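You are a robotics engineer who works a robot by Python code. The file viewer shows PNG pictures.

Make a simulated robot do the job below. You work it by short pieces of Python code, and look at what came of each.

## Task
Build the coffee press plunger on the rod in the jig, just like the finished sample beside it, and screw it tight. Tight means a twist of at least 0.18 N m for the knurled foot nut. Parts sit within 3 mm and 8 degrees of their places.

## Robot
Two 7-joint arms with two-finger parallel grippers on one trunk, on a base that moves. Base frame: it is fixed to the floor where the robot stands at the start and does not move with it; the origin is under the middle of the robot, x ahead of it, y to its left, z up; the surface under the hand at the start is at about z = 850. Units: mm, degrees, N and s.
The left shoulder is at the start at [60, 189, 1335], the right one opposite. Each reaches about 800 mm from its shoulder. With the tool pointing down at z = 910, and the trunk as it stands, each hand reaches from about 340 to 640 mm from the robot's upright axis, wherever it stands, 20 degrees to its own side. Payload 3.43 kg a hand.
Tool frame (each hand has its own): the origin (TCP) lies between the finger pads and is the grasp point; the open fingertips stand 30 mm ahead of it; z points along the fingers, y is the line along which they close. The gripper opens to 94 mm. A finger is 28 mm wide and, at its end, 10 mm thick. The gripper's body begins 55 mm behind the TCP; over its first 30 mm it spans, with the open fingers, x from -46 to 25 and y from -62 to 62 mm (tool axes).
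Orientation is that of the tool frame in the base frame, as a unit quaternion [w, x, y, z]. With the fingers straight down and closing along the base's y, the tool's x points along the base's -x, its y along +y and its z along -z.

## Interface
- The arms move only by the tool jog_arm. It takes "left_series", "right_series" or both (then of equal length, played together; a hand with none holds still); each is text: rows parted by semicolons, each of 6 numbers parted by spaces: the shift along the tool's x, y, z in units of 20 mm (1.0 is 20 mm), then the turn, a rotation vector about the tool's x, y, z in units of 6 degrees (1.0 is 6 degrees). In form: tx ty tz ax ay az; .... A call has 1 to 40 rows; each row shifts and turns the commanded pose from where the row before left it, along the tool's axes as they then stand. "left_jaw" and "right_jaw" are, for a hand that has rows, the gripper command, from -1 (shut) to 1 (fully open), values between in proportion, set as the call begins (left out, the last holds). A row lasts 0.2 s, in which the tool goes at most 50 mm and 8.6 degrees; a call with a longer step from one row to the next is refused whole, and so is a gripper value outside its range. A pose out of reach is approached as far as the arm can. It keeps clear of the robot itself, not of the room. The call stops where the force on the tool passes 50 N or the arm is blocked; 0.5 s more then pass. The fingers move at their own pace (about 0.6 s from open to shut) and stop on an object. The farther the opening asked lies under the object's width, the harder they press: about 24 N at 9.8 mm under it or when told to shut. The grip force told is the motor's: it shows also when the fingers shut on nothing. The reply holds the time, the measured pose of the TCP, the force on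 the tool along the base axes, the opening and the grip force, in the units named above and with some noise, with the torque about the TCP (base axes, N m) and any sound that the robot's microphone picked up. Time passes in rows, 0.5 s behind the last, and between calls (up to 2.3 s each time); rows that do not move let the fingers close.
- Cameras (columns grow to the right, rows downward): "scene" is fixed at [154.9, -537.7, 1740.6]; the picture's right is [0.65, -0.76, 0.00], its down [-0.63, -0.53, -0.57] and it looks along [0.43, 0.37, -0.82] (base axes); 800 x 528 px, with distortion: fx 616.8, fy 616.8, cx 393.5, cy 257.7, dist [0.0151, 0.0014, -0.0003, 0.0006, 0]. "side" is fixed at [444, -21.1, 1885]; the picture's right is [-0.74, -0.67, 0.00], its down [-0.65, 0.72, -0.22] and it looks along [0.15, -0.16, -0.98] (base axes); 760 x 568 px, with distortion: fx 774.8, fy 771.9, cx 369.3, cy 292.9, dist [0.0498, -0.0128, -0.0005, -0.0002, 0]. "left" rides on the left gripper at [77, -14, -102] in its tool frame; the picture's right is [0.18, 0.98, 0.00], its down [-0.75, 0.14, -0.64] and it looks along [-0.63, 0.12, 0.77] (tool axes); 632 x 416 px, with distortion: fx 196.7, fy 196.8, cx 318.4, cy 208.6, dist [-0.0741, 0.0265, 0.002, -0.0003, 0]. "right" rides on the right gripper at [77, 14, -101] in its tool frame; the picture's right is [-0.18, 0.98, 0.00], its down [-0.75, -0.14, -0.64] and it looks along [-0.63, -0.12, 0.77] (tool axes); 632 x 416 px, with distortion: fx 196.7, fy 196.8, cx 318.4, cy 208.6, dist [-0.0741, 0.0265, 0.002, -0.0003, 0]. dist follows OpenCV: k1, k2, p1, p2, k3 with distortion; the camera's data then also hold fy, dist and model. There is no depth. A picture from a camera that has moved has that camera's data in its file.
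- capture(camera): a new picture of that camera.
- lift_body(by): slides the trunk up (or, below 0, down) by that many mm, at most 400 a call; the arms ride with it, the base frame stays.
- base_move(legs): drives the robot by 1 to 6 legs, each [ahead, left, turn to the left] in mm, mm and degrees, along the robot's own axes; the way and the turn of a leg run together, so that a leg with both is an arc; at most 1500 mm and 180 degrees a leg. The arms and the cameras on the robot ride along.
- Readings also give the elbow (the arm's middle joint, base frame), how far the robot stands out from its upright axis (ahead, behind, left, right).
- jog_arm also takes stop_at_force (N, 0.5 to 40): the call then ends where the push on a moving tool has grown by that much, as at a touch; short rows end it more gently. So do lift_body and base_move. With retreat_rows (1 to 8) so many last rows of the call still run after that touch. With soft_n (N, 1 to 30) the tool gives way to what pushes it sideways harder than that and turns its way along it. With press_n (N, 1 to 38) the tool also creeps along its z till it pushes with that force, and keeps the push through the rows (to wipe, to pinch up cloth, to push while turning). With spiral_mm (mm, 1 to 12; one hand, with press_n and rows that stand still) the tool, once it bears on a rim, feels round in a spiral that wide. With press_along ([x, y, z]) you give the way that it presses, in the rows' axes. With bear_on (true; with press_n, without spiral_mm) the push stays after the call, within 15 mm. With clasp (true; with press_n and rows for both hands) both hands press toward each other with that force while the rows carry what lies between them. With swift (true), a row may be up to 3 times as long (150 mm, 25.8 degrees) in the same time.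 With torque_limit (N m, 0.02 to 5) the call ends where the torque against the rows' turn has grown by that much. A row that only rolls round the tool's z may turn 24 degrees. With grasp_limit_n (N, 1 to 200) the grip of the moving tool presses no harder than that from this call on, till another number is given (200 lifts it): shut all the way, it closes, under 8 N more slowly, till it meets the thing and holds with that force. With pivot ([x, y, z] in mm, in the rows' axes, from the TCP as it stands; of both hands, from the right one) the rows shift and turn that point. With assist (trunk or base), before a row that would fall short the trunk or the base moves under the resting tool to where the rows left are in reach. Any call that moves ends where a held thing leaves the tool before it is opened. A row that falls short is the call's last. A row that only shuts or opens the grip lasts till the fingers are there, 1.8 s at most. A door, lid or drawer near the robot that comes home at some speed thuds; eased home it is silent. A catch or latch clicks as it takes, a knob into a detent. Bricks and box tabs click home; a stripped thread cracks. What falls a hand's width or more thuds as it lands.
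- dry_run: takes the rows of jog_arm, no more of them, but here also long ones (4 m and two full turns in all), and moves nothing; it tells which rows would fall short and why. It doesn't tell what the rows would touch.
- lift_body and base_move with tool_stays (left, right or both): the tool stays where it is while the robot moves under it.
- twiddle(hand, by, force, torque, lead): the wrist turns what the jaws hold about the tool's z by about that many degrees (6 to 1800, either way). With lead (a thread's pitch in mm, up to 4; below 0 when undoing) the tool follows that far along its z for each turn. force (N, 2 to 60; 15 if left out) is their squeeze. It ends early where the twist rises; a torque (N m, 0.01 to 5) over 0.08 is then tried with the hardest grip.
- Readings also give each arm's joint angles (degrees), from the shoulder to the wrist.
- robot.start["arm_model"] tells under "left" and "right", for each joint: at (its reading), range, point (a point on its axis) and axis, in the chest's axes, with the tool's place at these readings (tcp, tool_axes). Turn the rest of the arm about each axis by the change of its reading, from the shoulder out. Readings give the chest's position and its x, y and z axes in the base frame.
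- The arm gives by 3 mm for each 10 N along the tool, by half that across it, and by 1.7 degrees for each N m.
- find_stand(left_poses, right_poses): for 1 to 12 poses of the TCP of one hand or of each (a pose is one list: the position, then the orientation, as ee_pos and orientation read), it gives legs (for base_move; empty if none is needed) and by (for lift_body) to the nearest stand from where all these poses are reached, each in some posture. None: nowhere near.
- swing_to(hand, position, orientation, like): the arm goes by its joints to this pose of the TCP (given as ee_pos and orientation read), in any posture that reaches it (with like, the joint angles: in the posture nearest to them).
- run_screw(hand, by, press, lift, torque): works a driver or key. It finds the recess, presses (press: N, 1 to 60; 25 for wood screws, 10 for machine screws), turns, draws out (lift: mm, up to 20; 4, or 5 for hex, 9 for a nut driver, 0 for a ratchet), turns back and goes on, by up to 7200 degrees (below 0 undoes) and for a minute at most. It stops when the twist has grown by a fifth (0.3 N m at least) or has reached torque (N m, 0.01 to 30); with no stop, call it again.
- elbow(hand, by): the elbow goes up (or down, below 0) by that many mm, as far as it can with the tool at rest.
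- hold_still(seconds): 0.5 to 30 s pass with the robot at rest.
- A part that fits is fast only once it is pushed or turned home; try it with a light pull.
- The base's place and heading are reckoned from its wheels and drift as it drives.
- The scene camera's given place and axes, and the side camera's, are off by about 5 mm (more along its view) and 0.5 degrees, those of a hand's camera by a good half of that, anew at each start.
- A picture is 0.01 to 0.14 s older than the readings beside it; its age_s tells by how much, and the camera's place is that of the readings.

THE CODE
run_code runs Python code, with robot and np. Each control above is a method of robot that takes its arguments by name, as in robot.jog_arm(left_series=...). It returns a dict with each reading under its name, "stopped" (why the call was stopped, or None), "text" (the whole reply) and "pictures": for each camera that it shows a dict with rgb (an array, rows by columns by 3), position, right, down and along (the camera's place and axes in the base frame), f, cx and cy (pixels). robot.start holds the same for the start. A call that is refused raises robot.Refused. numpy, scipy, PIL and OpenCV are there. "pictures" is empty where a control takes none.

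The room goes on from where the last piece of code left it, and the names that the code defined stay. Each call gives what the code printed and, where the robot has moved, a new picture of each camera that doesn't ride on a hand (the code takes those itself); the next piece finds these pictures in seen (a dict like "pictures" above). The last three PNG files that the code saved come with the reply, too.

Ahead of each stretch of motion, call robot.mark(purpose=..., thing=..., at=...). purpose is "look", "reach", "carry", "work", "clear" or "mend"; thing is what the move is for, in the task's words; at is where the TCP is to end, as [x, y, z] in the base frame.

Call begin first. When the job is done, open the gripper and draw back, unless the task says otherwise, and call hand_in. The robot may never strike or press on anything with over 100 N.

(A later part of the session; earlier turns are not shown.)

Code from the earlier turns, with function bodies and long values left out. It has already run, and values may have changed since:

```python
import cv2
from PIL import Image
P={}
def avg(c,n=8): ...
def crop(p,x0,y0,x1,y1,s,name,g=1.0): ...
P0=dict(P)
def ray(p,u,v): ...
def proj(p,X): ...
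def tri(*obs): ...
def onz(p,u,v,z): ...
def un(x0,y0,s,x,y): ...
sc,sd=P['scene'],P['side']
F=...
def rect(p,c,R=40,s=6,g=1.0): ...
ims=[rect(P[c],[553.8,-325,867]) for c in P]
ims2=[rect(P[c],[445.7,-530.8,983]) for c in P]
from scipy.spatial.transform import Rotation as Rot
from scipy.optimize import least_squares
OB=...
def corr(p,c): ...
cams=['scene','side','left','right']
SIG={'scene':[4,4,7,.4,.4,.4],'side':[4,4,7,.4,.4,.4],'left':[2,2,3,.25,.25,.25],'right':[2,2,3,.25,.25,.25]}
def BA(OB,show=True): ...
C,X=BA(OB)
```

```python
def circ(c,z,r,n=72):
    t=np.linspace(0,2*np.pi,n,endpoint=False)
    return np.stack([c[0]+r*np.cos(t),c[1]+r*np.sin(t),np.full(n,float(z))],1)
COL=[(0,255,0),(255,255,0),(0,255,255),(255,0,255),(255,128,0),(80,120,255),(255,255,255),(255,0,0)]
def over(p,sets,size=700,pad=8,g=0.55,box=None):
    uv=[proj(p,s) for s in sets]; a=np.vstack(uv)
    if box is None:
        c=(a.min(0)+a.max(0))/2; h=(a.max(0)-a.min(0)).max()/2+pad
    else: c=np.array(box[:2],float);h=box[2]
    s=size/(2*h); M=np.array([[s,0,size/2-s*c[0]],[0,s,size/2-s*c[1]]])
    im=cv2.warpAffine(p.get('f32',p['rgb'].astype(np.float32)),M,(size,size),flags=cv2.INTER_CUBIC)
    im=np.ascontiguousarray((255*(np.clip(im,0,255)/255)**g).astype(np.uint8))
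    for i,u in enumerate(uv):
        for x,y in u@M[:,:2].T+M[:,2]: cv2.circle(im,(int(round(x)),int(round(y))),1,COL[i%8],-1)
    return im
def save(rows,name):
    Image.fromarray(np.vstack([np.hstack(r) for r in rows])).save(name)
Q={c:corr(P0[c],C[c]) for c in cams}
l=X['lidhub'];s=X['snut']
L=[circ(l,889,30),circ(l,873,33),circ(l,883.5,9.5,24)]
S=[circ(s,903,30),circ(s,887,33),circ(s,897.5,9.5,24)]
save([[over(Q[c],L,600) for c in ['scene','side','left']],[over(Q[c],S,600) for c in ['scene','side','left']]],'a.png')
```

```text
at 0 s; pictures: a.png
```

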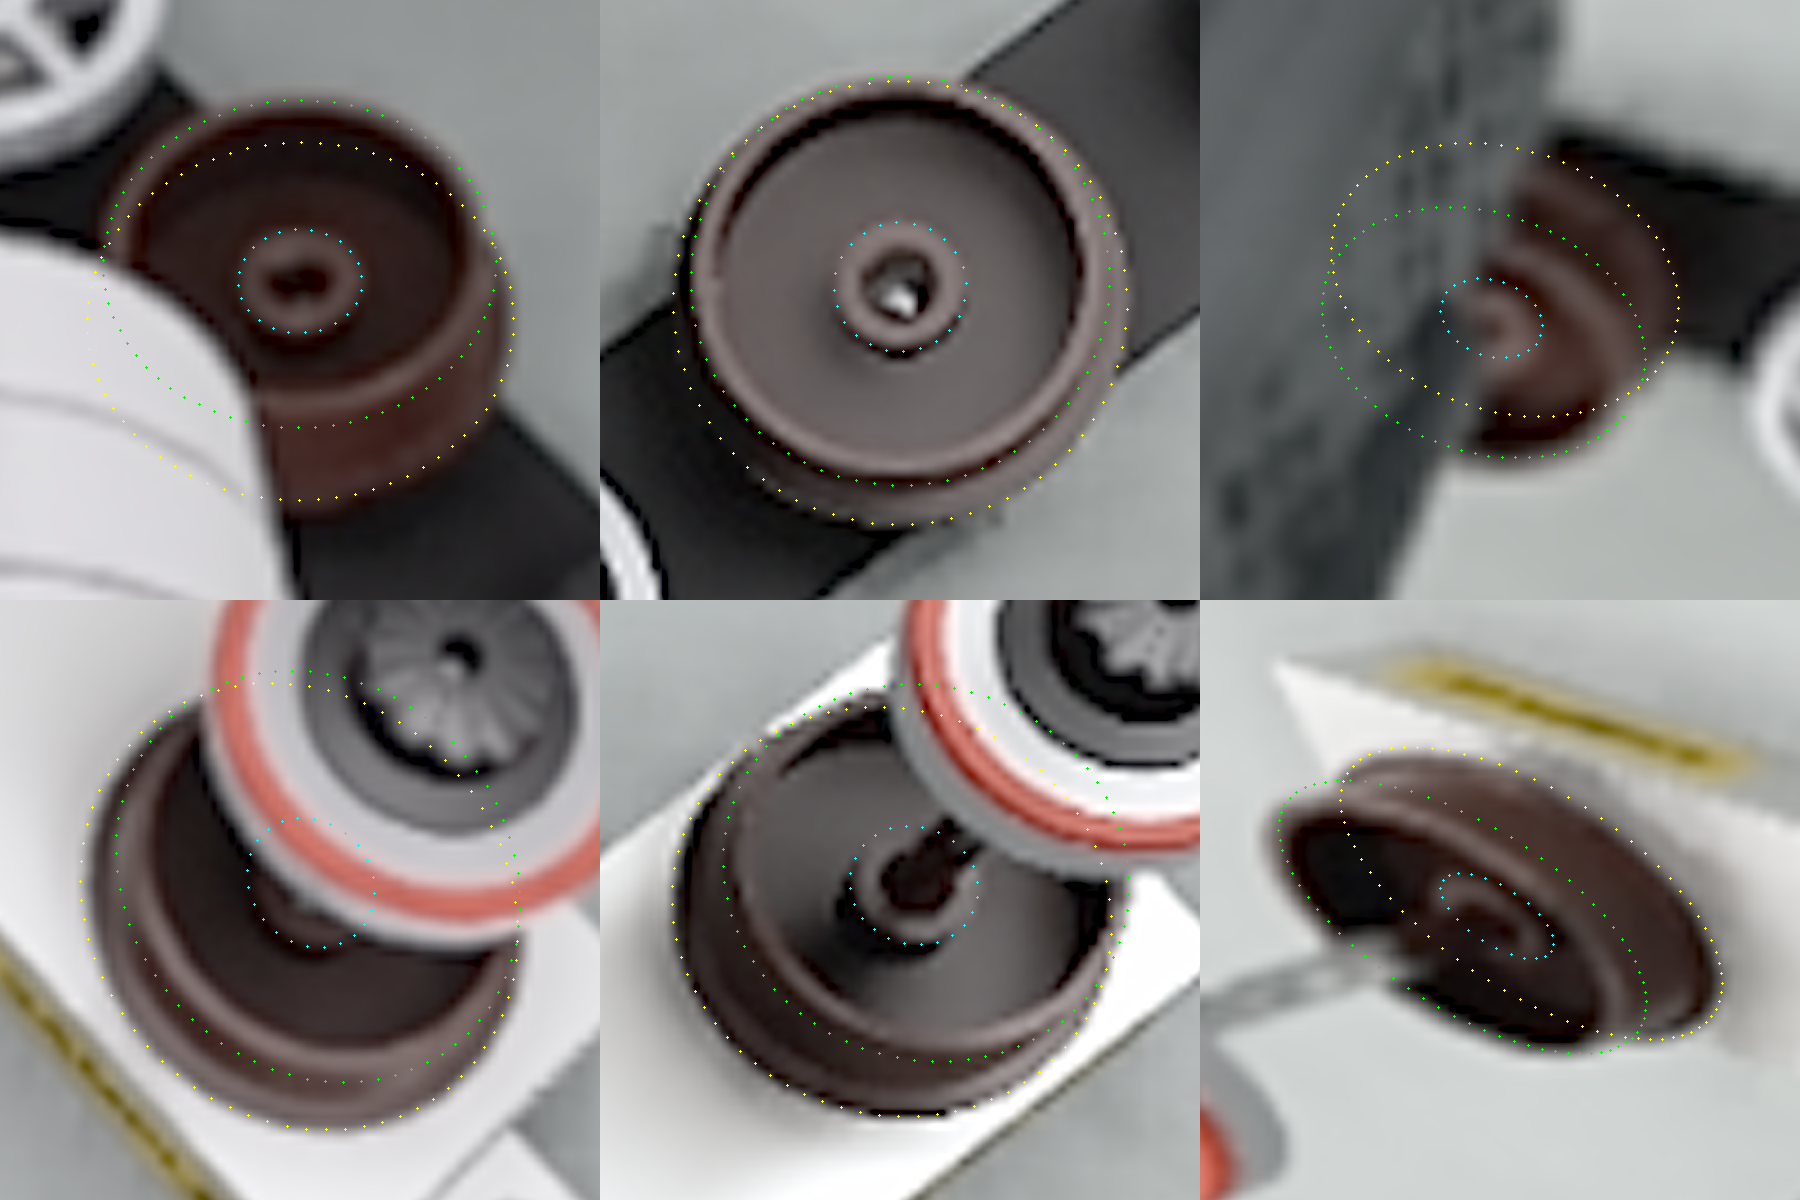

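```python
from scipy.spatial.transform import Slerp
def q2R(q): return Rot.from_quat([q[1],q[2],q[3],q[0]]).as_matrix()
RD=np.diag([-1.,1,-1])
def ori(head=0,tilt=0): return (Rot.from_euler('z',head,degrees=True)*Rot.from_euler('y',-tilt,degrees=True)).as_matrix()@RD
ST={'r':robot.start}
def pose(h='right',r=None):
    r=r or ST['r']; return np.array(r[h+'_ee_pos'],float),q2R(r[h+'_orientation'])
CMD={h:pose(h) for h in ['left','right']}
def path(start,wps,n=None,v=35,w=6.5,blend=25):
    ps=np.array([start[0]]+[np.array(a[0],float) for a in wps]);Rs=Rot.from_matrix([start[1]]+[a[1] for a in wps])
    d=np.maximum(np.maximum(np.linalg.norm(np.diff(ps,axis=0),axis=1),np.degrees((Rs[:-1].inv()*Rs[1:]).magnitude())*v/w),1e-6)
    s=np.r_[0,np.cumsum(d)];Lt=s[-1]
    if n is None: n=int(max(2,np.ceil(Lt/v*1.25)+1))
    vel=np.minimum(1,np.minimum(np.arange(n)+.6,n-np.arange(n)-.4)/max(1,n*.22))
    u=np.cumsum(vel)/vel.sum()*Lt; sl=Slerp(s,Rs); out=[]
    for x in u:
        x=min(x,Lt);b=min(blend,x,Lt-x); xs=np.clip(np.linspace(x-b,x+b,21),0,Lt)
        out.append((np.array([np.interp(xs,s,ps[:,k]).mean() for k in range(3)]),sl(xs).mean().as_matrix()))
    return out
def rows(start,poses):
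    p,R=start;o=[]
    for q,S in poses:
        t=R.T@(q-p)/20;a=np.degrees(Rot.from_matrix(R.T@S).as_rotvec())/6
        o.append(' '.join('%.5f'%x for x in np.r_[t,a]));p,R=q,S
    return '; '.join(o)
def rep(r,h='right'):
    p,R=pose(h,r)
    print('t',r['time'],'stop',r['stopped'],'pos',p,'err',(p-CMD[h][0]).round(1),'rot err',np.degrees(Rot.from_matrix(R@CMD[h][1].T).as_rotvec()).round(2),'F',r[h+'_force'],'M',r[h+'_moment'],'w',r[h+'_grip_width'],'gf',r[h+'_gripper_force'])
    for ln in r['text'].split('\n'):
        if not ln.startswith(('left_','right_','time','trunk','robot x','stands','chest')): print('  >',ln)
def go(wps,h='right',jaw=None,n=None,v=35,w=6.5,blend=25,still=0,**kw):
    ps=path(CMD[h],wps,n,v,w,blend); ps+= [ps[-1]]*still
    a={h+'_series':rows(CMD[h],ps)}
    if jaw is not None: a[h+'_jaw']=float(np.clip(jaw/47-1,-1,1))
    r=robot.jog_arm(**a,**kw);ST['r']=r;CMD[h]=ps[-1];rep(r,h)
    if r['stopped'] or 'press_n' in kw or 'soft_n' in kw: CMD[h]=pose(h)
    return r
def dry(wps,h='right'):
    r=robot.dry_run(**{h+'_series':rows(CMD[h],[(np.array(a,float),b) for a,b in wps])});print(r['text'])
Rl=ori(6,45);Rr=ori(-10,45);V=ori(0,0)
print(Rl.round(2))
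dry([([520,-174,950],Rl),([572,-168.5,897],Rl),([572,-168.5,950],Rl),([455,-420,1045],Rr),([455,-420,912],Rr),([400,-410,970],Rr),([420,-350,1060],ori(-10,25)),([596,-89,980],V),([596,-89,890],V),([596,-89,980],V),([465,-421,1040],V),([465,-421,990],V)])
```

```text
[[-0.7  -0.1   0.7 ]
 [-0.07  0.99  0.07]
 [-0.71 -0.   -0.71]]
right hand would fall short: row 1, 2, 8, 9, 10, 11, 12 (row 1: joint 3, 5, 7 at its end (1 is at the shoulder); short by 36.0 mm and 4.0 degrees; another posture of the arm reaches the last pose; with assist the robot looks for a place from which the rows are in reach)
at 0 s; pictures: scene, side
```

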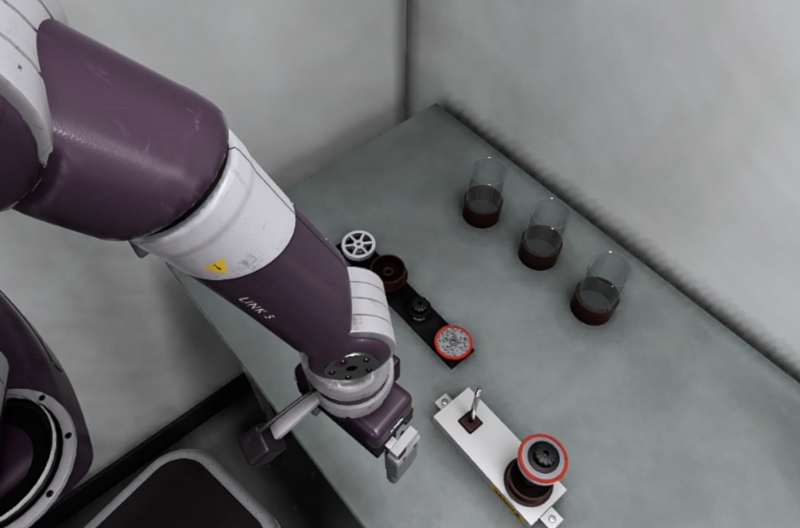

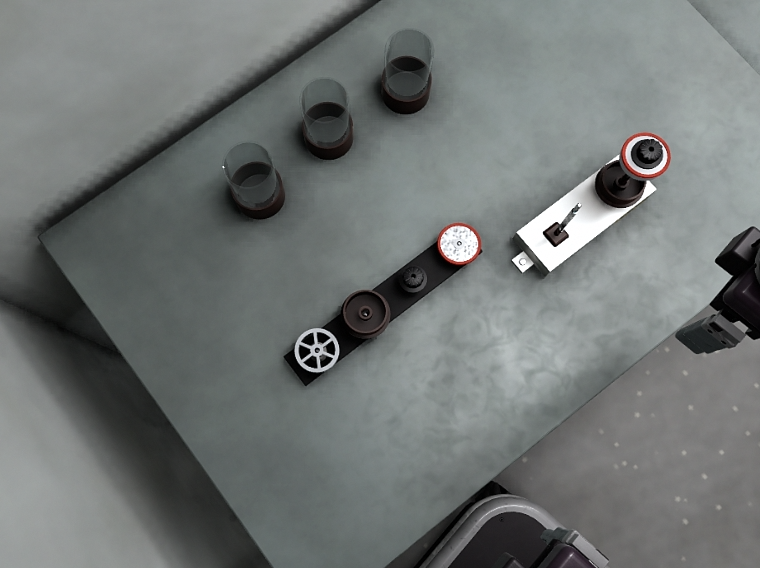

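```python
AM=robot.start['arm_model']
def fk(q,h='right',chest=None):
    m=AM[h];R=np.eye(3);t=np.zeros(3);pts=[]
    chest=np.array(ST['r']['chest position']) if chest is None else chest
    for i in range(7):
        a=np.array(m['axis'][i]);a/=np.linalg.norm(a);p=np.array(m['point'][i]);pts.append(R@p+t+chest)
        Ri=Rot.from_rotvec(a*np.radians(q[i]-m['at'][i])).as_matrix()
        t=t+R@(p-Ri@p);R=R@Ri
    return R@m['tcp']+t+chest,R@np.array(m['tool_axes']).T,np.array(pts)
def ik(p,R,q0,h='right'):
    q=np.array(q0,float)
    def e(q):
        a,B,_=fk(q,h);return np.r_[a-p,Rot.from_matrix(B@R.T).as_rotvec()*200]
    for it in range(30):
        r=e(q)
        if np.linalg.norm(r)<.05:break
        J=np.stack([(e(q+np.eye(7)[i]*.01)-r)/.01 for i in range(7)],1)
        q=q-J.T@np.linalg.solve(J@J.T+.01*np.eye(6),r)
        q=np.clip(q,*np.array(AM[h]['range']).T)
    return q,np.linalg.norm(e(q))
def sim(wps,q=None,every=2):
    q=ST['r']['right_joint angles'] if q is None else q
    ps=path(CMD['right'],wps)
    for i,(p,R) in enumerate(ps):
        q,er=ik(p,R,q)
        if i%every==0 or i==len(ps)-1:print(p.round(0),q.round(0),round(er,1))
def az(x,y): return np.degrees(np.arctan2(y+188,x-60.7))
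def W(x,y,z,t,h=None): return ([x,y,z],ori(az(x,y) if h is None else h,t))
sim([W(400,-280,1060,12),W(520,-171,950,45),W(572,-168,897,45),W(572,-168,950,45),W(457,-417,1045,45),W(457,-417,912,45)])
```

```text
[ 296. -375. 1152.] [ 39.  15.  23. 120.   0.  23. -39.] 0.0
[ 308. -364. 1142.] [ 36.  16.  24. 119.   2.  19. -36.] 0.0
[ 331. -343. 1121.] [ 31.  18.  27. 118.   7.  13. -32.] 0.0
[ 366. -311. 1090.] [ 23.  22.  32. 114.  18.   5. -30.] 0.0
[ 408. -273. 1052.] [ 14.  15.  58.  92.  32.   1. -32.] 0.0
[ 450. -235. 1015.] [  7.   0.  95.  52.  43.   1. -42.] 71.6
[ 491. -197.  977.] [  1. -18.  95.  36.  73.   0. -72.] 398.3
[ 534. -170.  935.] [ -2. -18.  95.   4.  73.  -0. -73.] 696.2
[ 571. -168.  914.] [ -2. -18.  95.   2.  66.  -0. -66.] 729.0
[ 560. -195.  960.] [  1.  40.  85.  31.   1. -21.  -1.] 0.5
[ 532. -254.  983.] [  8.  29.  91.  37.   2. -23.  -1.] 0.0
[ 505. -313. 1005.] [ 15.  19.  95.  44.   2. -23.  -1.] 0.0
[ 478. -372. 1028.] [ 24.  13.  95.  50.   1. -22.  -0.] 0.0
[ 457. -416. 1027.] [ 30.  13.  95.  50.   0. -22.   0.] 0.0
[ 457. -417.  972.] [ 30.  29.  93.  40.   0. -26.   0.] 0.0
[ 457. -417.  934.] [ 30.  40.  89.  34.   0. -29.   0.] 0.0
[ 457. -417.  915.] [ 30.  46.  87.  31.   0. -29.   0.] 0.0
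[ 457. -417.  912.] [ 30.  47.  87.  30.   0. -29.   0.] 0.0
at 0 s; pictures: none, as the robot has not moved
```

```python
def inplane(ps,fade=True):
    out=[]
    for p,R in ps:
        t=np.degrees(np.arccos(np.clip(-R[2,2],-1,1)));h=np.degrees(np.arctan2(-R[0,1],R[1,1]))
        a=az(p[0],p[1])
        out.append((p,ori(a,t)@Rot.from_euler('z',a-h,degrees=True).as_matrix()))
    return out
for wps in [[W(400,-280,1060,12),W(520,-171,950,45)],[W(520,-171,950,45)]]:
    ps=path(CMD['right'],wps)
    print(len(ps));dry(ps);dry(inplane(ps))
    ps2=inplane(ps);ps2+=inplane(path(ps2[-1],[W(572,-168,897,45),W(572,-168,950,45),W(457,-417,1045,45),W(457,-417,912,45)],v=45))
    print(len(ps2));dry(ps2)
q0=np.array(ST['r']['right_joint angles'])
q1,e=ik(np.array([520,-171,950.]),ori(2,45),[-2,35,60,65,0,-25,0]);print(q1,e)
for a in np.linspace(0,1,6): print(fk(q0+(q1-q0)*a)[0].round())
```

```text
15
every row is in reach
every row is in reach
32
every row is in reach
15
right hand would fall short: row 12, 13, 14 (row 12: joint 3, 5, 7 at its end (1 is at the shoulder); short by 31.0 mm and 4.0 degrees; another posture of the arm reaches the last pose; with assist the robot looks for a place from which the rows are in reach)
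every row is in reach
32
every row is in reach
[-2.23179085e+00  4.46993199e+01  6.63014376e+01  6.20536440e+01
  1.88243099e-01 -3.80017913e+01  6.05118490e-02] 0.00029410531431226194
[ 294. -375. 1156.]
[ 368. -369. 1111.]
[ 434. -342. 1066.]
[ 484. -295. 1022.]
[ 514. -236.  983.]
[ 520. -171.  950.]
at 0 s; pictures: scene, side
```

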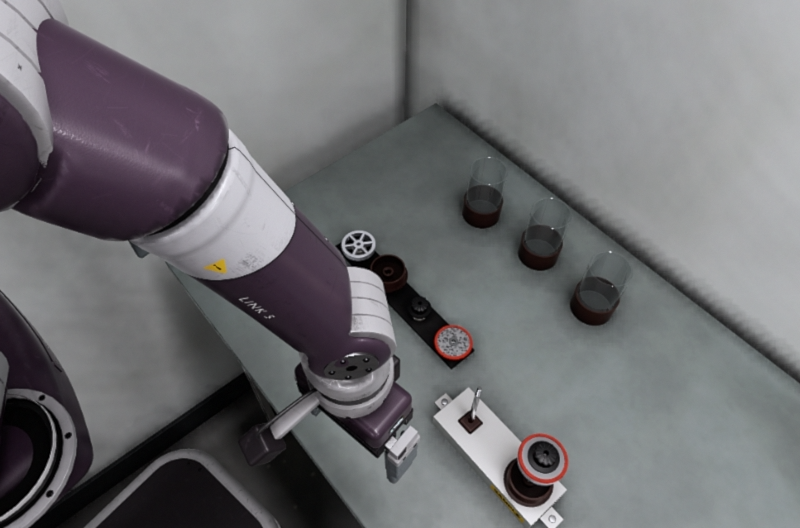

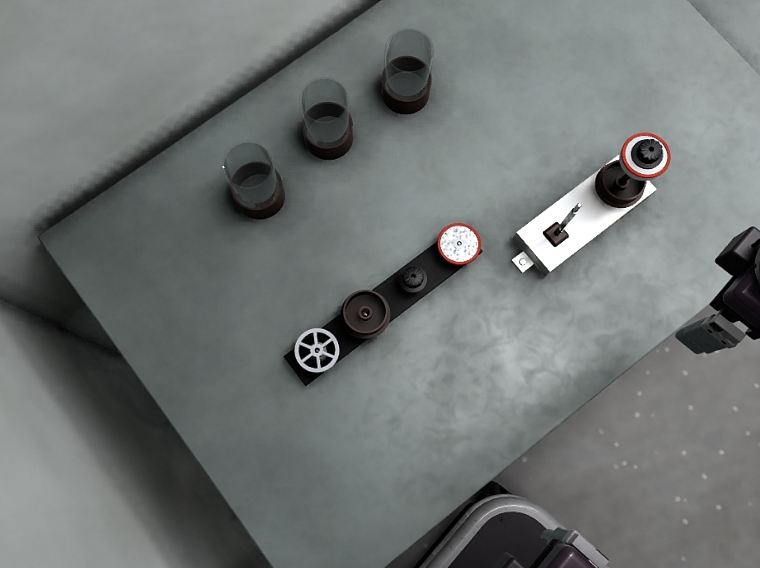

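```python
def play(ps,h='right',jaw=None,still=0,**kw):
    ps=list(ps)+[ps[-1]]*still
    a={h+'_series':rows(CMD[h],ps)}
    if jaw is not None: a[h+'_jaw']=float(np.clip(jaw/47-1,-1,1))
    r=robot.jog_arm(**a,**kw);ST['r']=r;CMD[h]=ps[-1];rep(r,h)
    if r['stopped'] or 'press_n' in kw or 'soft_n' in kw: CMD[h]=pose(h)
    print('q',r[h+'_joint angles'],'chest',r['chest position'])
    return r
def go(wps,h='right',jaw=None,n=None,v=35,w=6.5,blend=25,still=0,**kw):
    return play(path(CMD[h],wps,n,v,w,blend),h,jaw,still,**kw)
def avg(c,n=6):
    a=[robot.capture(camera=c)['pictures'][c] for i in range(n)]
    p=dict(a[-1]); p['f32']=np.mean([x['rgb'].astype(np.float32) for x in a],0);p['rgb']=p['f32'].astype(np.uint8)
    for k in ['position','right','down','along']: p[k]=np.mean([x[k] for x in a],0)
    p['sd']=np.std([x['position'] for x in a],0)
    return p
SN=[]
def snap():
    d={c:avg(c) for c in cams};d['pose']=pose();d['cmd']=CMD['right'];SN.append(d);return d
robot.mark(purpose='reach',thing='lid',at=[530,-170,945])
play(inplane(path(CMD['right'],[W(530,-170,945,45)])),jaw=75)
P1=snap();print(P1['right']['sd'],P1['right']['position'])
crop(P1['right'],0,0,632,416,2,'a.png',0.7)
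crop(P1['right'],170,100,470,260,6,'b.png',0.6)
```

```text
t 4.1 stop None pos [ 530.6 -170.5  946.1] err [ 0.6 -0.5  1.1] rot err [ 0.06 -0.18  0.06] F [-0.3, 0.3, 0.8] M [-0.01, 0.02, -0.02] w 75.1 gf 0.0
  > right joints allow a turn about the tool's z of: [170.0, -170.0]
q [-2.4, 57.6, 41.1, 80.6, 0.2, -44.5, 0.1] chest [1.4, -1.6, 1334.8]
[0. 0. 0.] [ 403.5 -159.4  962.4]
at 4 s; pictures: scene, side, a.png, b.png
```

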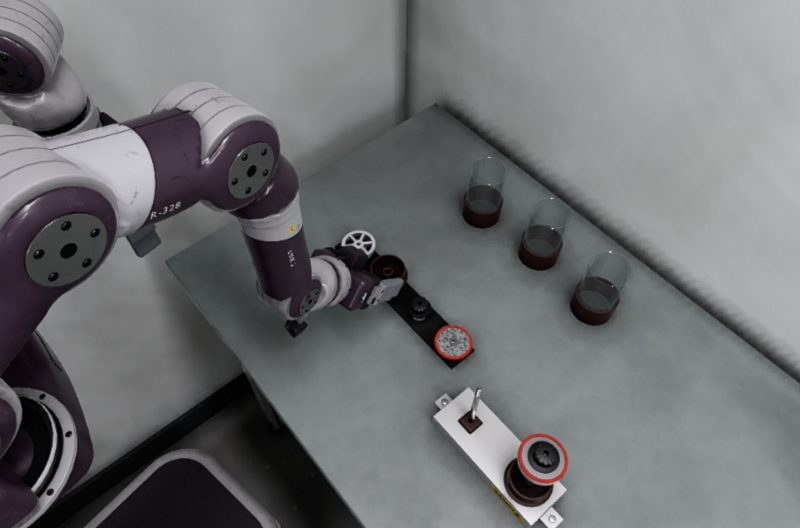

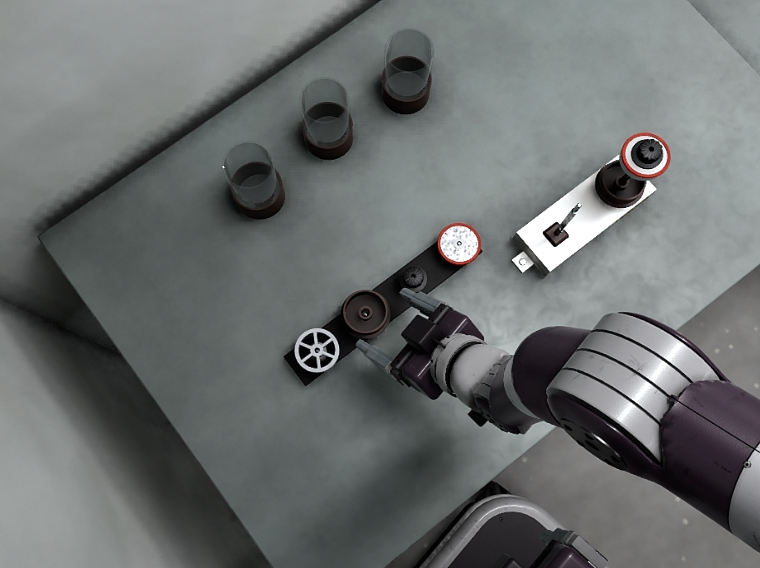

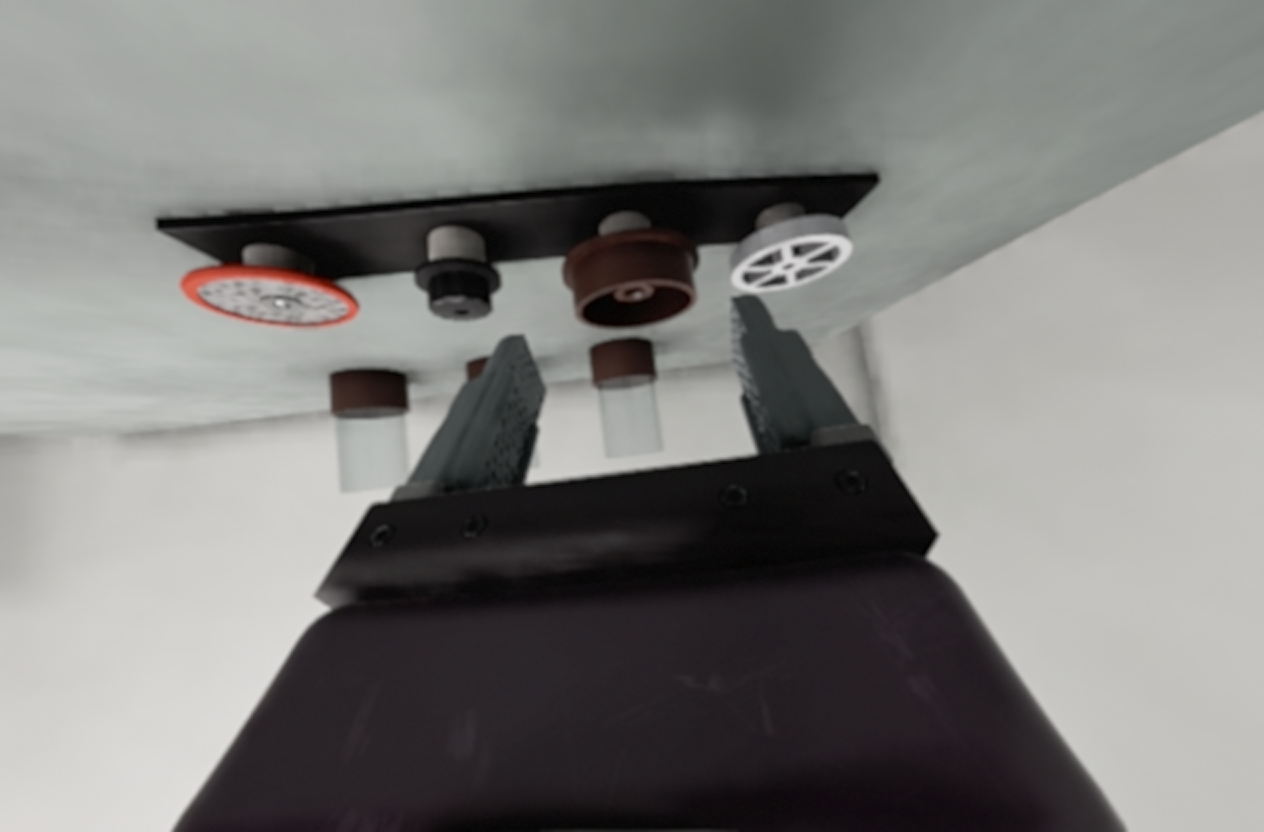

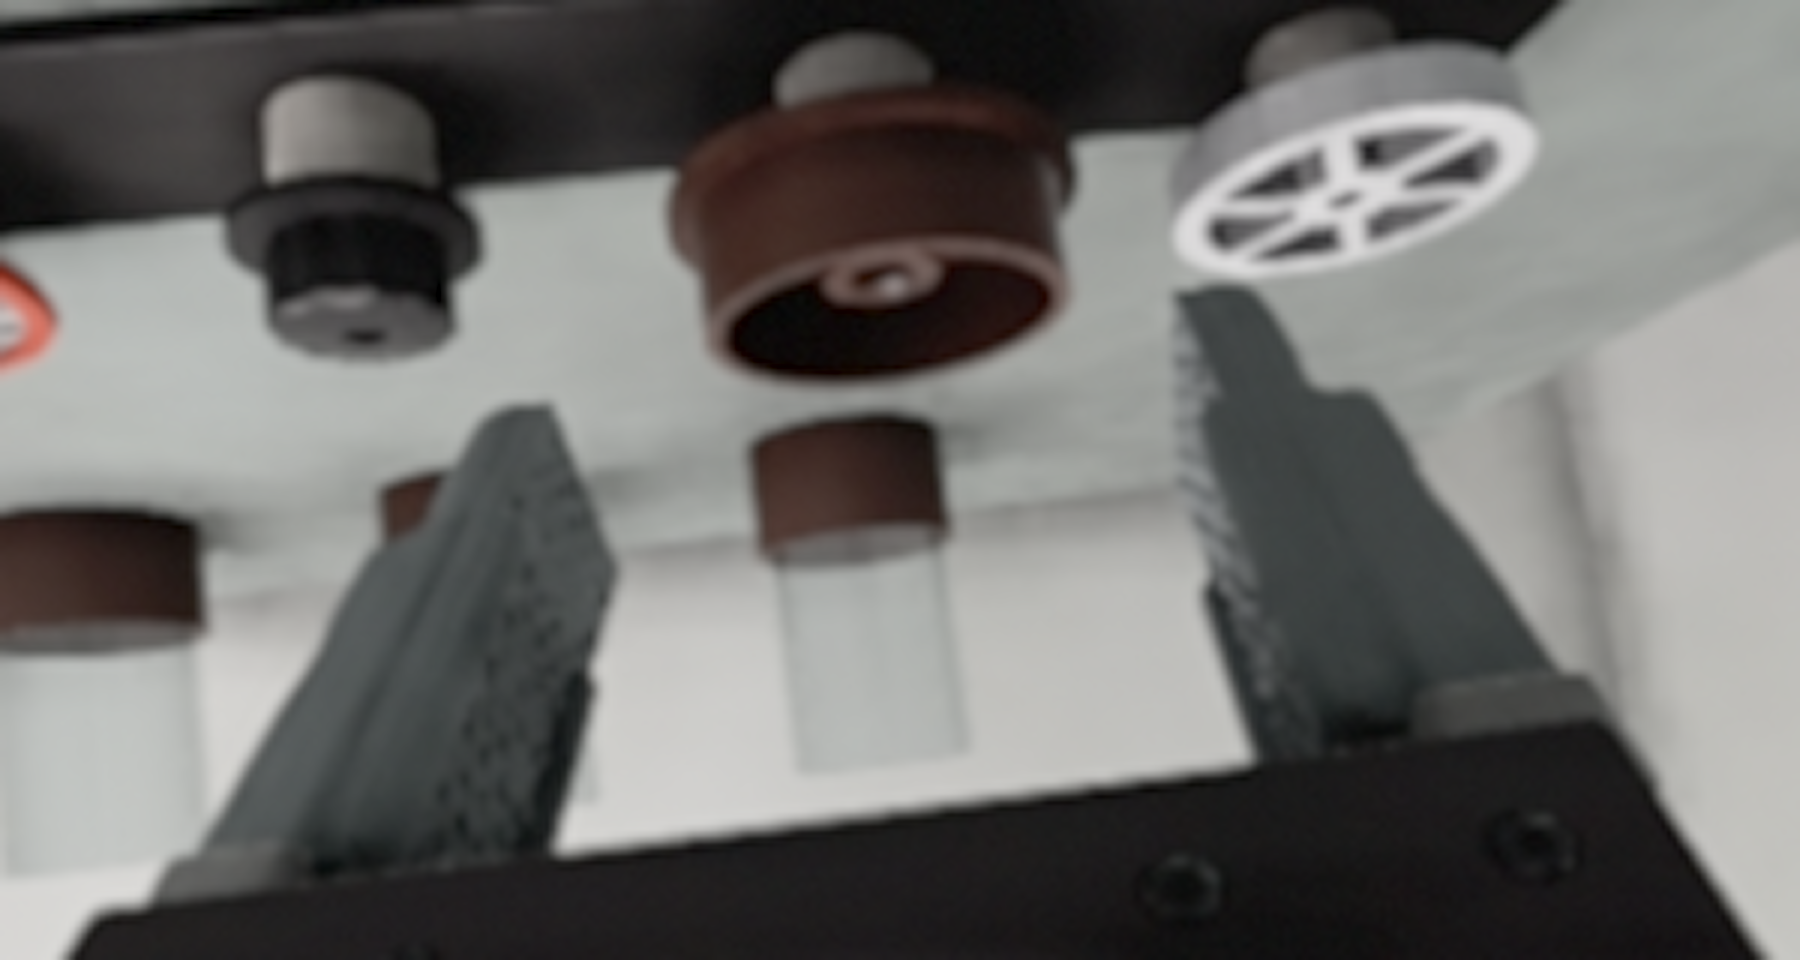

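```python
for k,xy in dict(nut=(364,335),lidhub=(883,278),wheel=(1345,201)).items(): OB.append(('right',P1['right'],k,un(170,100,6,*xy)))
crop(P1['right'],70,100,190,175,12,'a.png',0.7)
crop(P1['side'],340,270,460,390,9,'b.png',0.7)
C,X=BA(OB)
def totool(p,ps):
    q=dict(p);t,R=ps
    q['position']=R.T@(p['position']-t)
    for k in ['right','down','along']: q[k]=R.T@p[k]
    return q
T=totool(corr(P1['right'],C['right']),P1['pose']);print(T['position'],totool(P1['right'],P1['pose'])['position'])
for xy,y in [((551,404),-37.5),((617,570),-37.5),((590,675),-37.5),((1175,290),37.5)]:
    o,d=ray(T,*un(170,100,6,*xy));print((o+d*(y-o[1])/d[1]).round(1),(o+d*(30-o[2])/d[2]).round(1))
crop(P1['scene'],320,225,440,330,9,'c.png',0.7)
```

```text
scene [ 0.24  0.03 -1.53  0.2   0.06  0.04]
side [-2.72  1.45 -1.03  0.08  0.24  0.11]
left [-0.43 -0.58 -1.37  0.03  0.18  0.11]
right [-0.05  0.26 -1.68 -0.16  0.23  0.02]
bolt [ 473.  -370.5  852.3] [1.9 2.1 2.5]
j1 [ 505.2 -387.9  879.4] [1.9 2.1 2.4]
j2 [ 436.8 -376.   876.8] [1.9 2.  2.4]
j3 [ 402.9 -563.6  878. ] [2.1 2.7 3.1]
lidhub [ 581.1 -166.5  886.7] [1.9 1.7 1.7]
mesh [ 552.7 -325.2  873.4] [1.9 2.  2.3]
nut [ 567.2 -245.9  887.4] [1.8 1.9 1.8]
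rodtop [ 464.4 -420.9  996.6] [1.8 2.  2.1]
snut [ 444.4 -529.9 1008.7] [1.9 2.4 2.4]
strip1 [ 524.3 -345.6  850.2] [1.9 2.1 2.4]
strip2 [578.3 -44.7 852.2] [2.1 1.8 2.3]
wheel [595.  -88.1 879.9] [2.  1.7 1.7]
rms px 0.22501844622934955
[  78.53509994   16.21901545 -102.71017813] [  77.66329187   16.11209255 -101.25277068]
[ 18.  -37.5  28.2] [ 17.2 -38.2  30. ]
[ -7.5 -37.5  27.8] [ -8.9 -38.4  30. ]
[ -8.4 -37.5   7. ] [-26.6 -48.7  30. ]
[22.8 37.5 19.4] [17.9 39.4 30. ]
at 4 s; pictures: a.png, b.png, c.png
```

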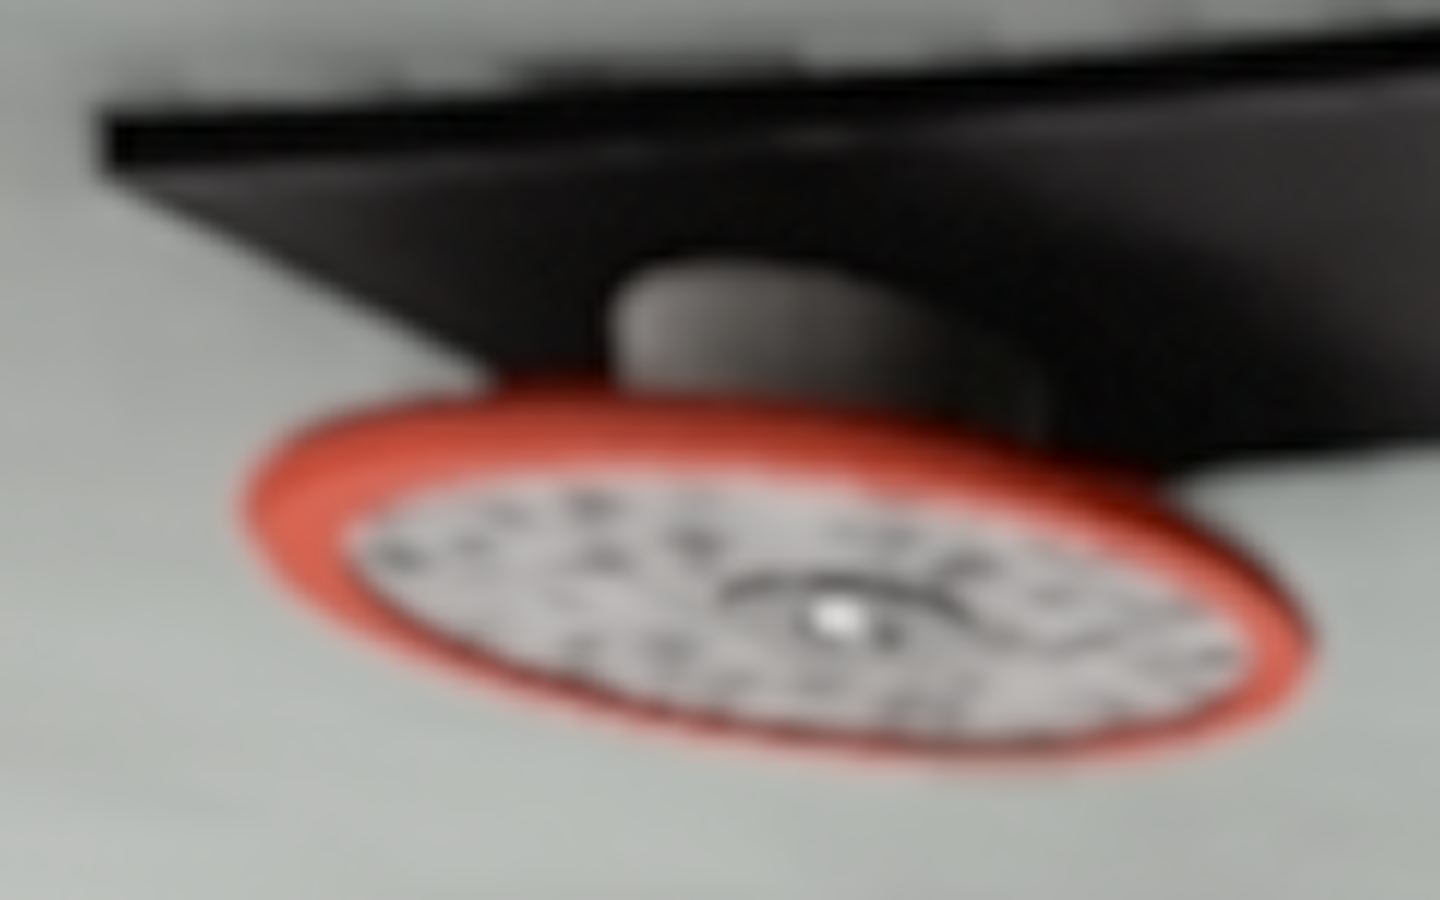

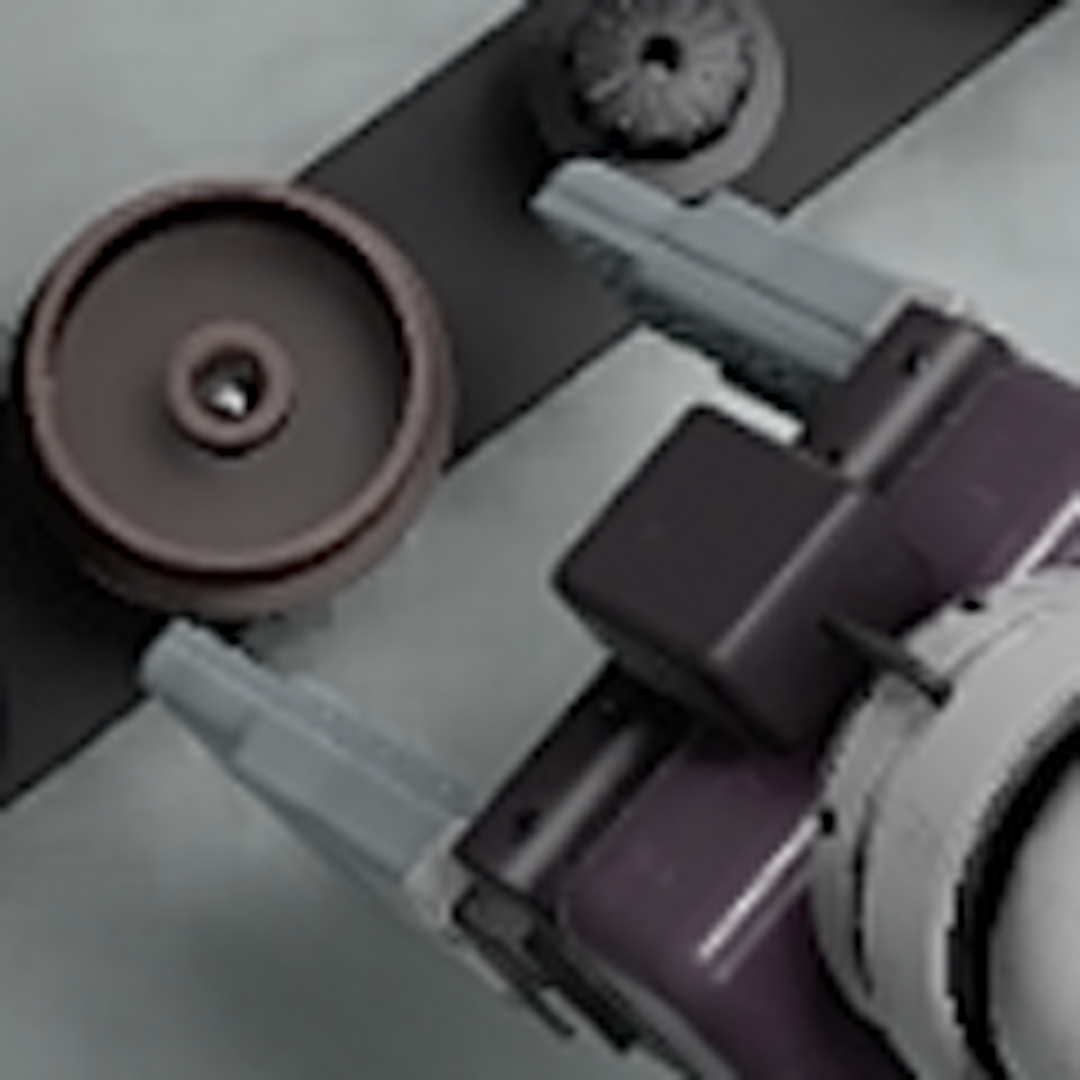

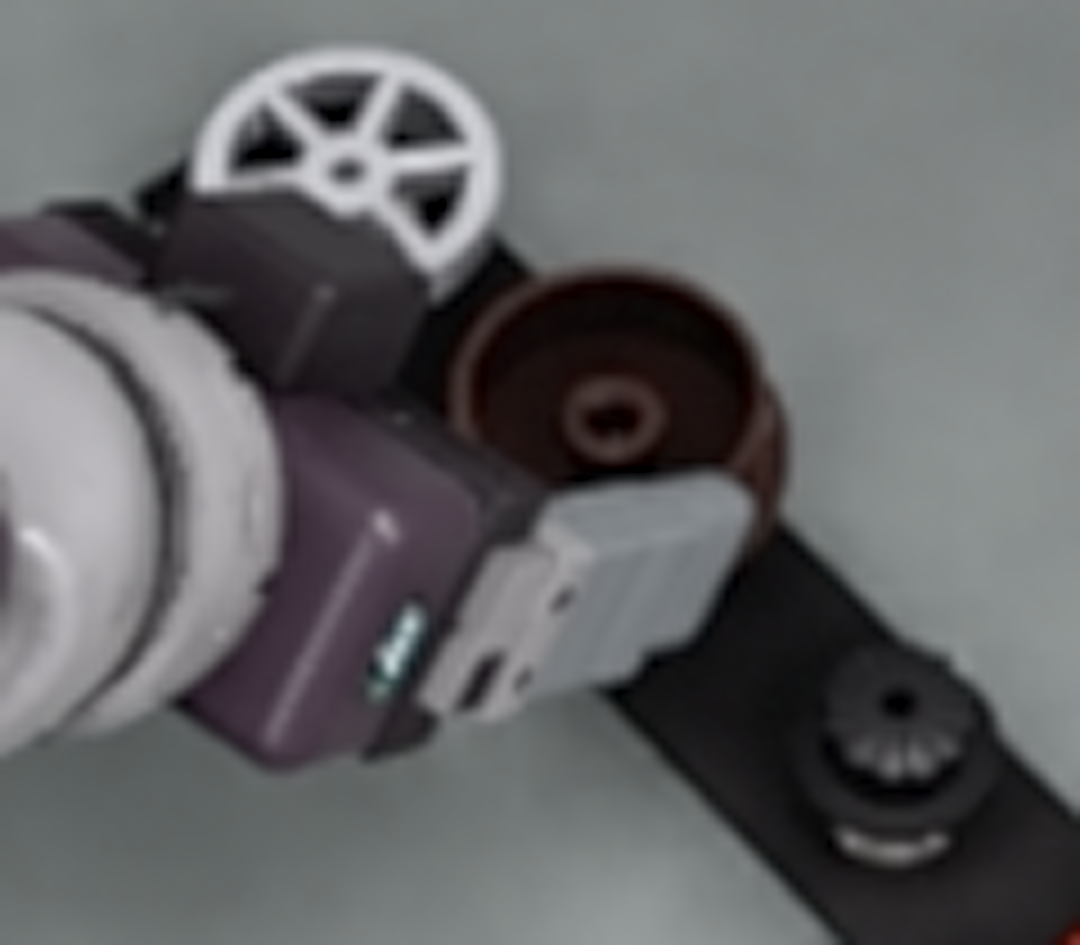

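```python
r=robot.capture(camera='right');print(r.keys(),r['pictures']['right']['position'])
for Pk,ps in [(P0,pose('right',robot.start)),(P1,P1['pose'])]:
    t=totool(Pk['right'],ps);print([t[k].round(4) for k in ['position','right','down','along']])
t=totool(P0['left'],pose('left',robot.start));print([t[k].round(4) for k in ['position','right','down','along']])
t=totool(P1['left'],pose('left'));print([t[k].round(4) for k in ['position','right','down','along']])
print(ST['r']['text']);print(P1['left']['position'],P0['left']['position'])
print(fk(ST['r']['right_joint angles'])[0])
print([x for x in dir(robot) if not x.startswith('_')])
crop(P0['right'],225,135,425,235,8,'a.png',0.7)
crop(P1['right'],400,75,460,120,16,'b.png',0.7)
```

```text
dict_keys(['stopped', 'text', 'taken', 'pictures']) [ 403.5 -159.4  962.4]
[array([  76.601 ,   13.801 , -100.4196]), array([-1.845e-01,  9.828e-01, -8.000e-04]), array([-0.7521, -0.1417, -0.6436]), array([-0.6327, -0.118 ,  0.7654])]
[array([  77.6633,   16.1121, -101.2528]), array([-1.843e-01,  9.828e-01, -7.000e-04]), array([-0.7548, -0.142 , -0.6405]), array([-0.6297, -0.1175,  0.7679])]
[array([  78.    ,  -13.3992, -100.427 ]), array([1.842e-01, 9.829e-01, 9.000e-04]), array([-0.7543,  0.142 , -0.6409]), array([-0.6301,  0.1175,  0.7676])]
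[array([  77.7011,  -14.3989, -100.4738]), array([0.1851, 0.9827, 0.0014]), array([-0.753 ,  0.1428, -0.6422]), array([-0.6313,  0.1178,  0.7665])]
time: 4.1
left_ee_pos: [285.5, -28.7, 1225.1]
left_orientation: [-0.001, 0.0, 1.0, 0.001]
left_force: [0.2, -0.5, 0.6]
left_moment: [0.01, 0.02, -0.03]
left_grip_width: 94.0
left_gripper_force: 0.0
left_joint angles: [-44.2, 12.9, 7.6, 123.1, -0.1, 36.5, 44.2]
left_elbow: [150.6, 101.4, 1627.5]
right_ee_pos: [530.6, -170.5, 946.1]
right_orientation: [0.384, -0.018, 0.923, 0.008]
right_force: [-0.3, 0.3, 0.8]
right_moment: [-0.01, 0.02, -0.02]
right_grip_width: 75.1
right_gripper_force: 0.0
right_joint angles: [-2.4, 57.6, 41.1, 80.6, 0.2, -44.5, 0.1]
right_elbow: [343.2, -177.2, 1364.0]
right joints allow a turn about the tool's z of: [170.0, -170.0]
trunk travel left (down, up): [-907.0, 83.0]
robot x, y, heading: [-1.4, 0.1, 0.2]
stands out: [562.0, 230.0, 281.0, 258.0]
chest position: [1.4, -1.6, 1334.8]
chest axes: [[1.0, 0.0, -0.0015], [0.0, 1.0, 0.0005], [0.0015, -0.0005, 1.0]]
[ 208.   -43.3 1325.7] [ 207.6  -44.  1325.5]
[ 529.41465603 -170.23151257  948.10498852]
['Refused', 'start']
at 4 s; pictures: a.png, b.png
```

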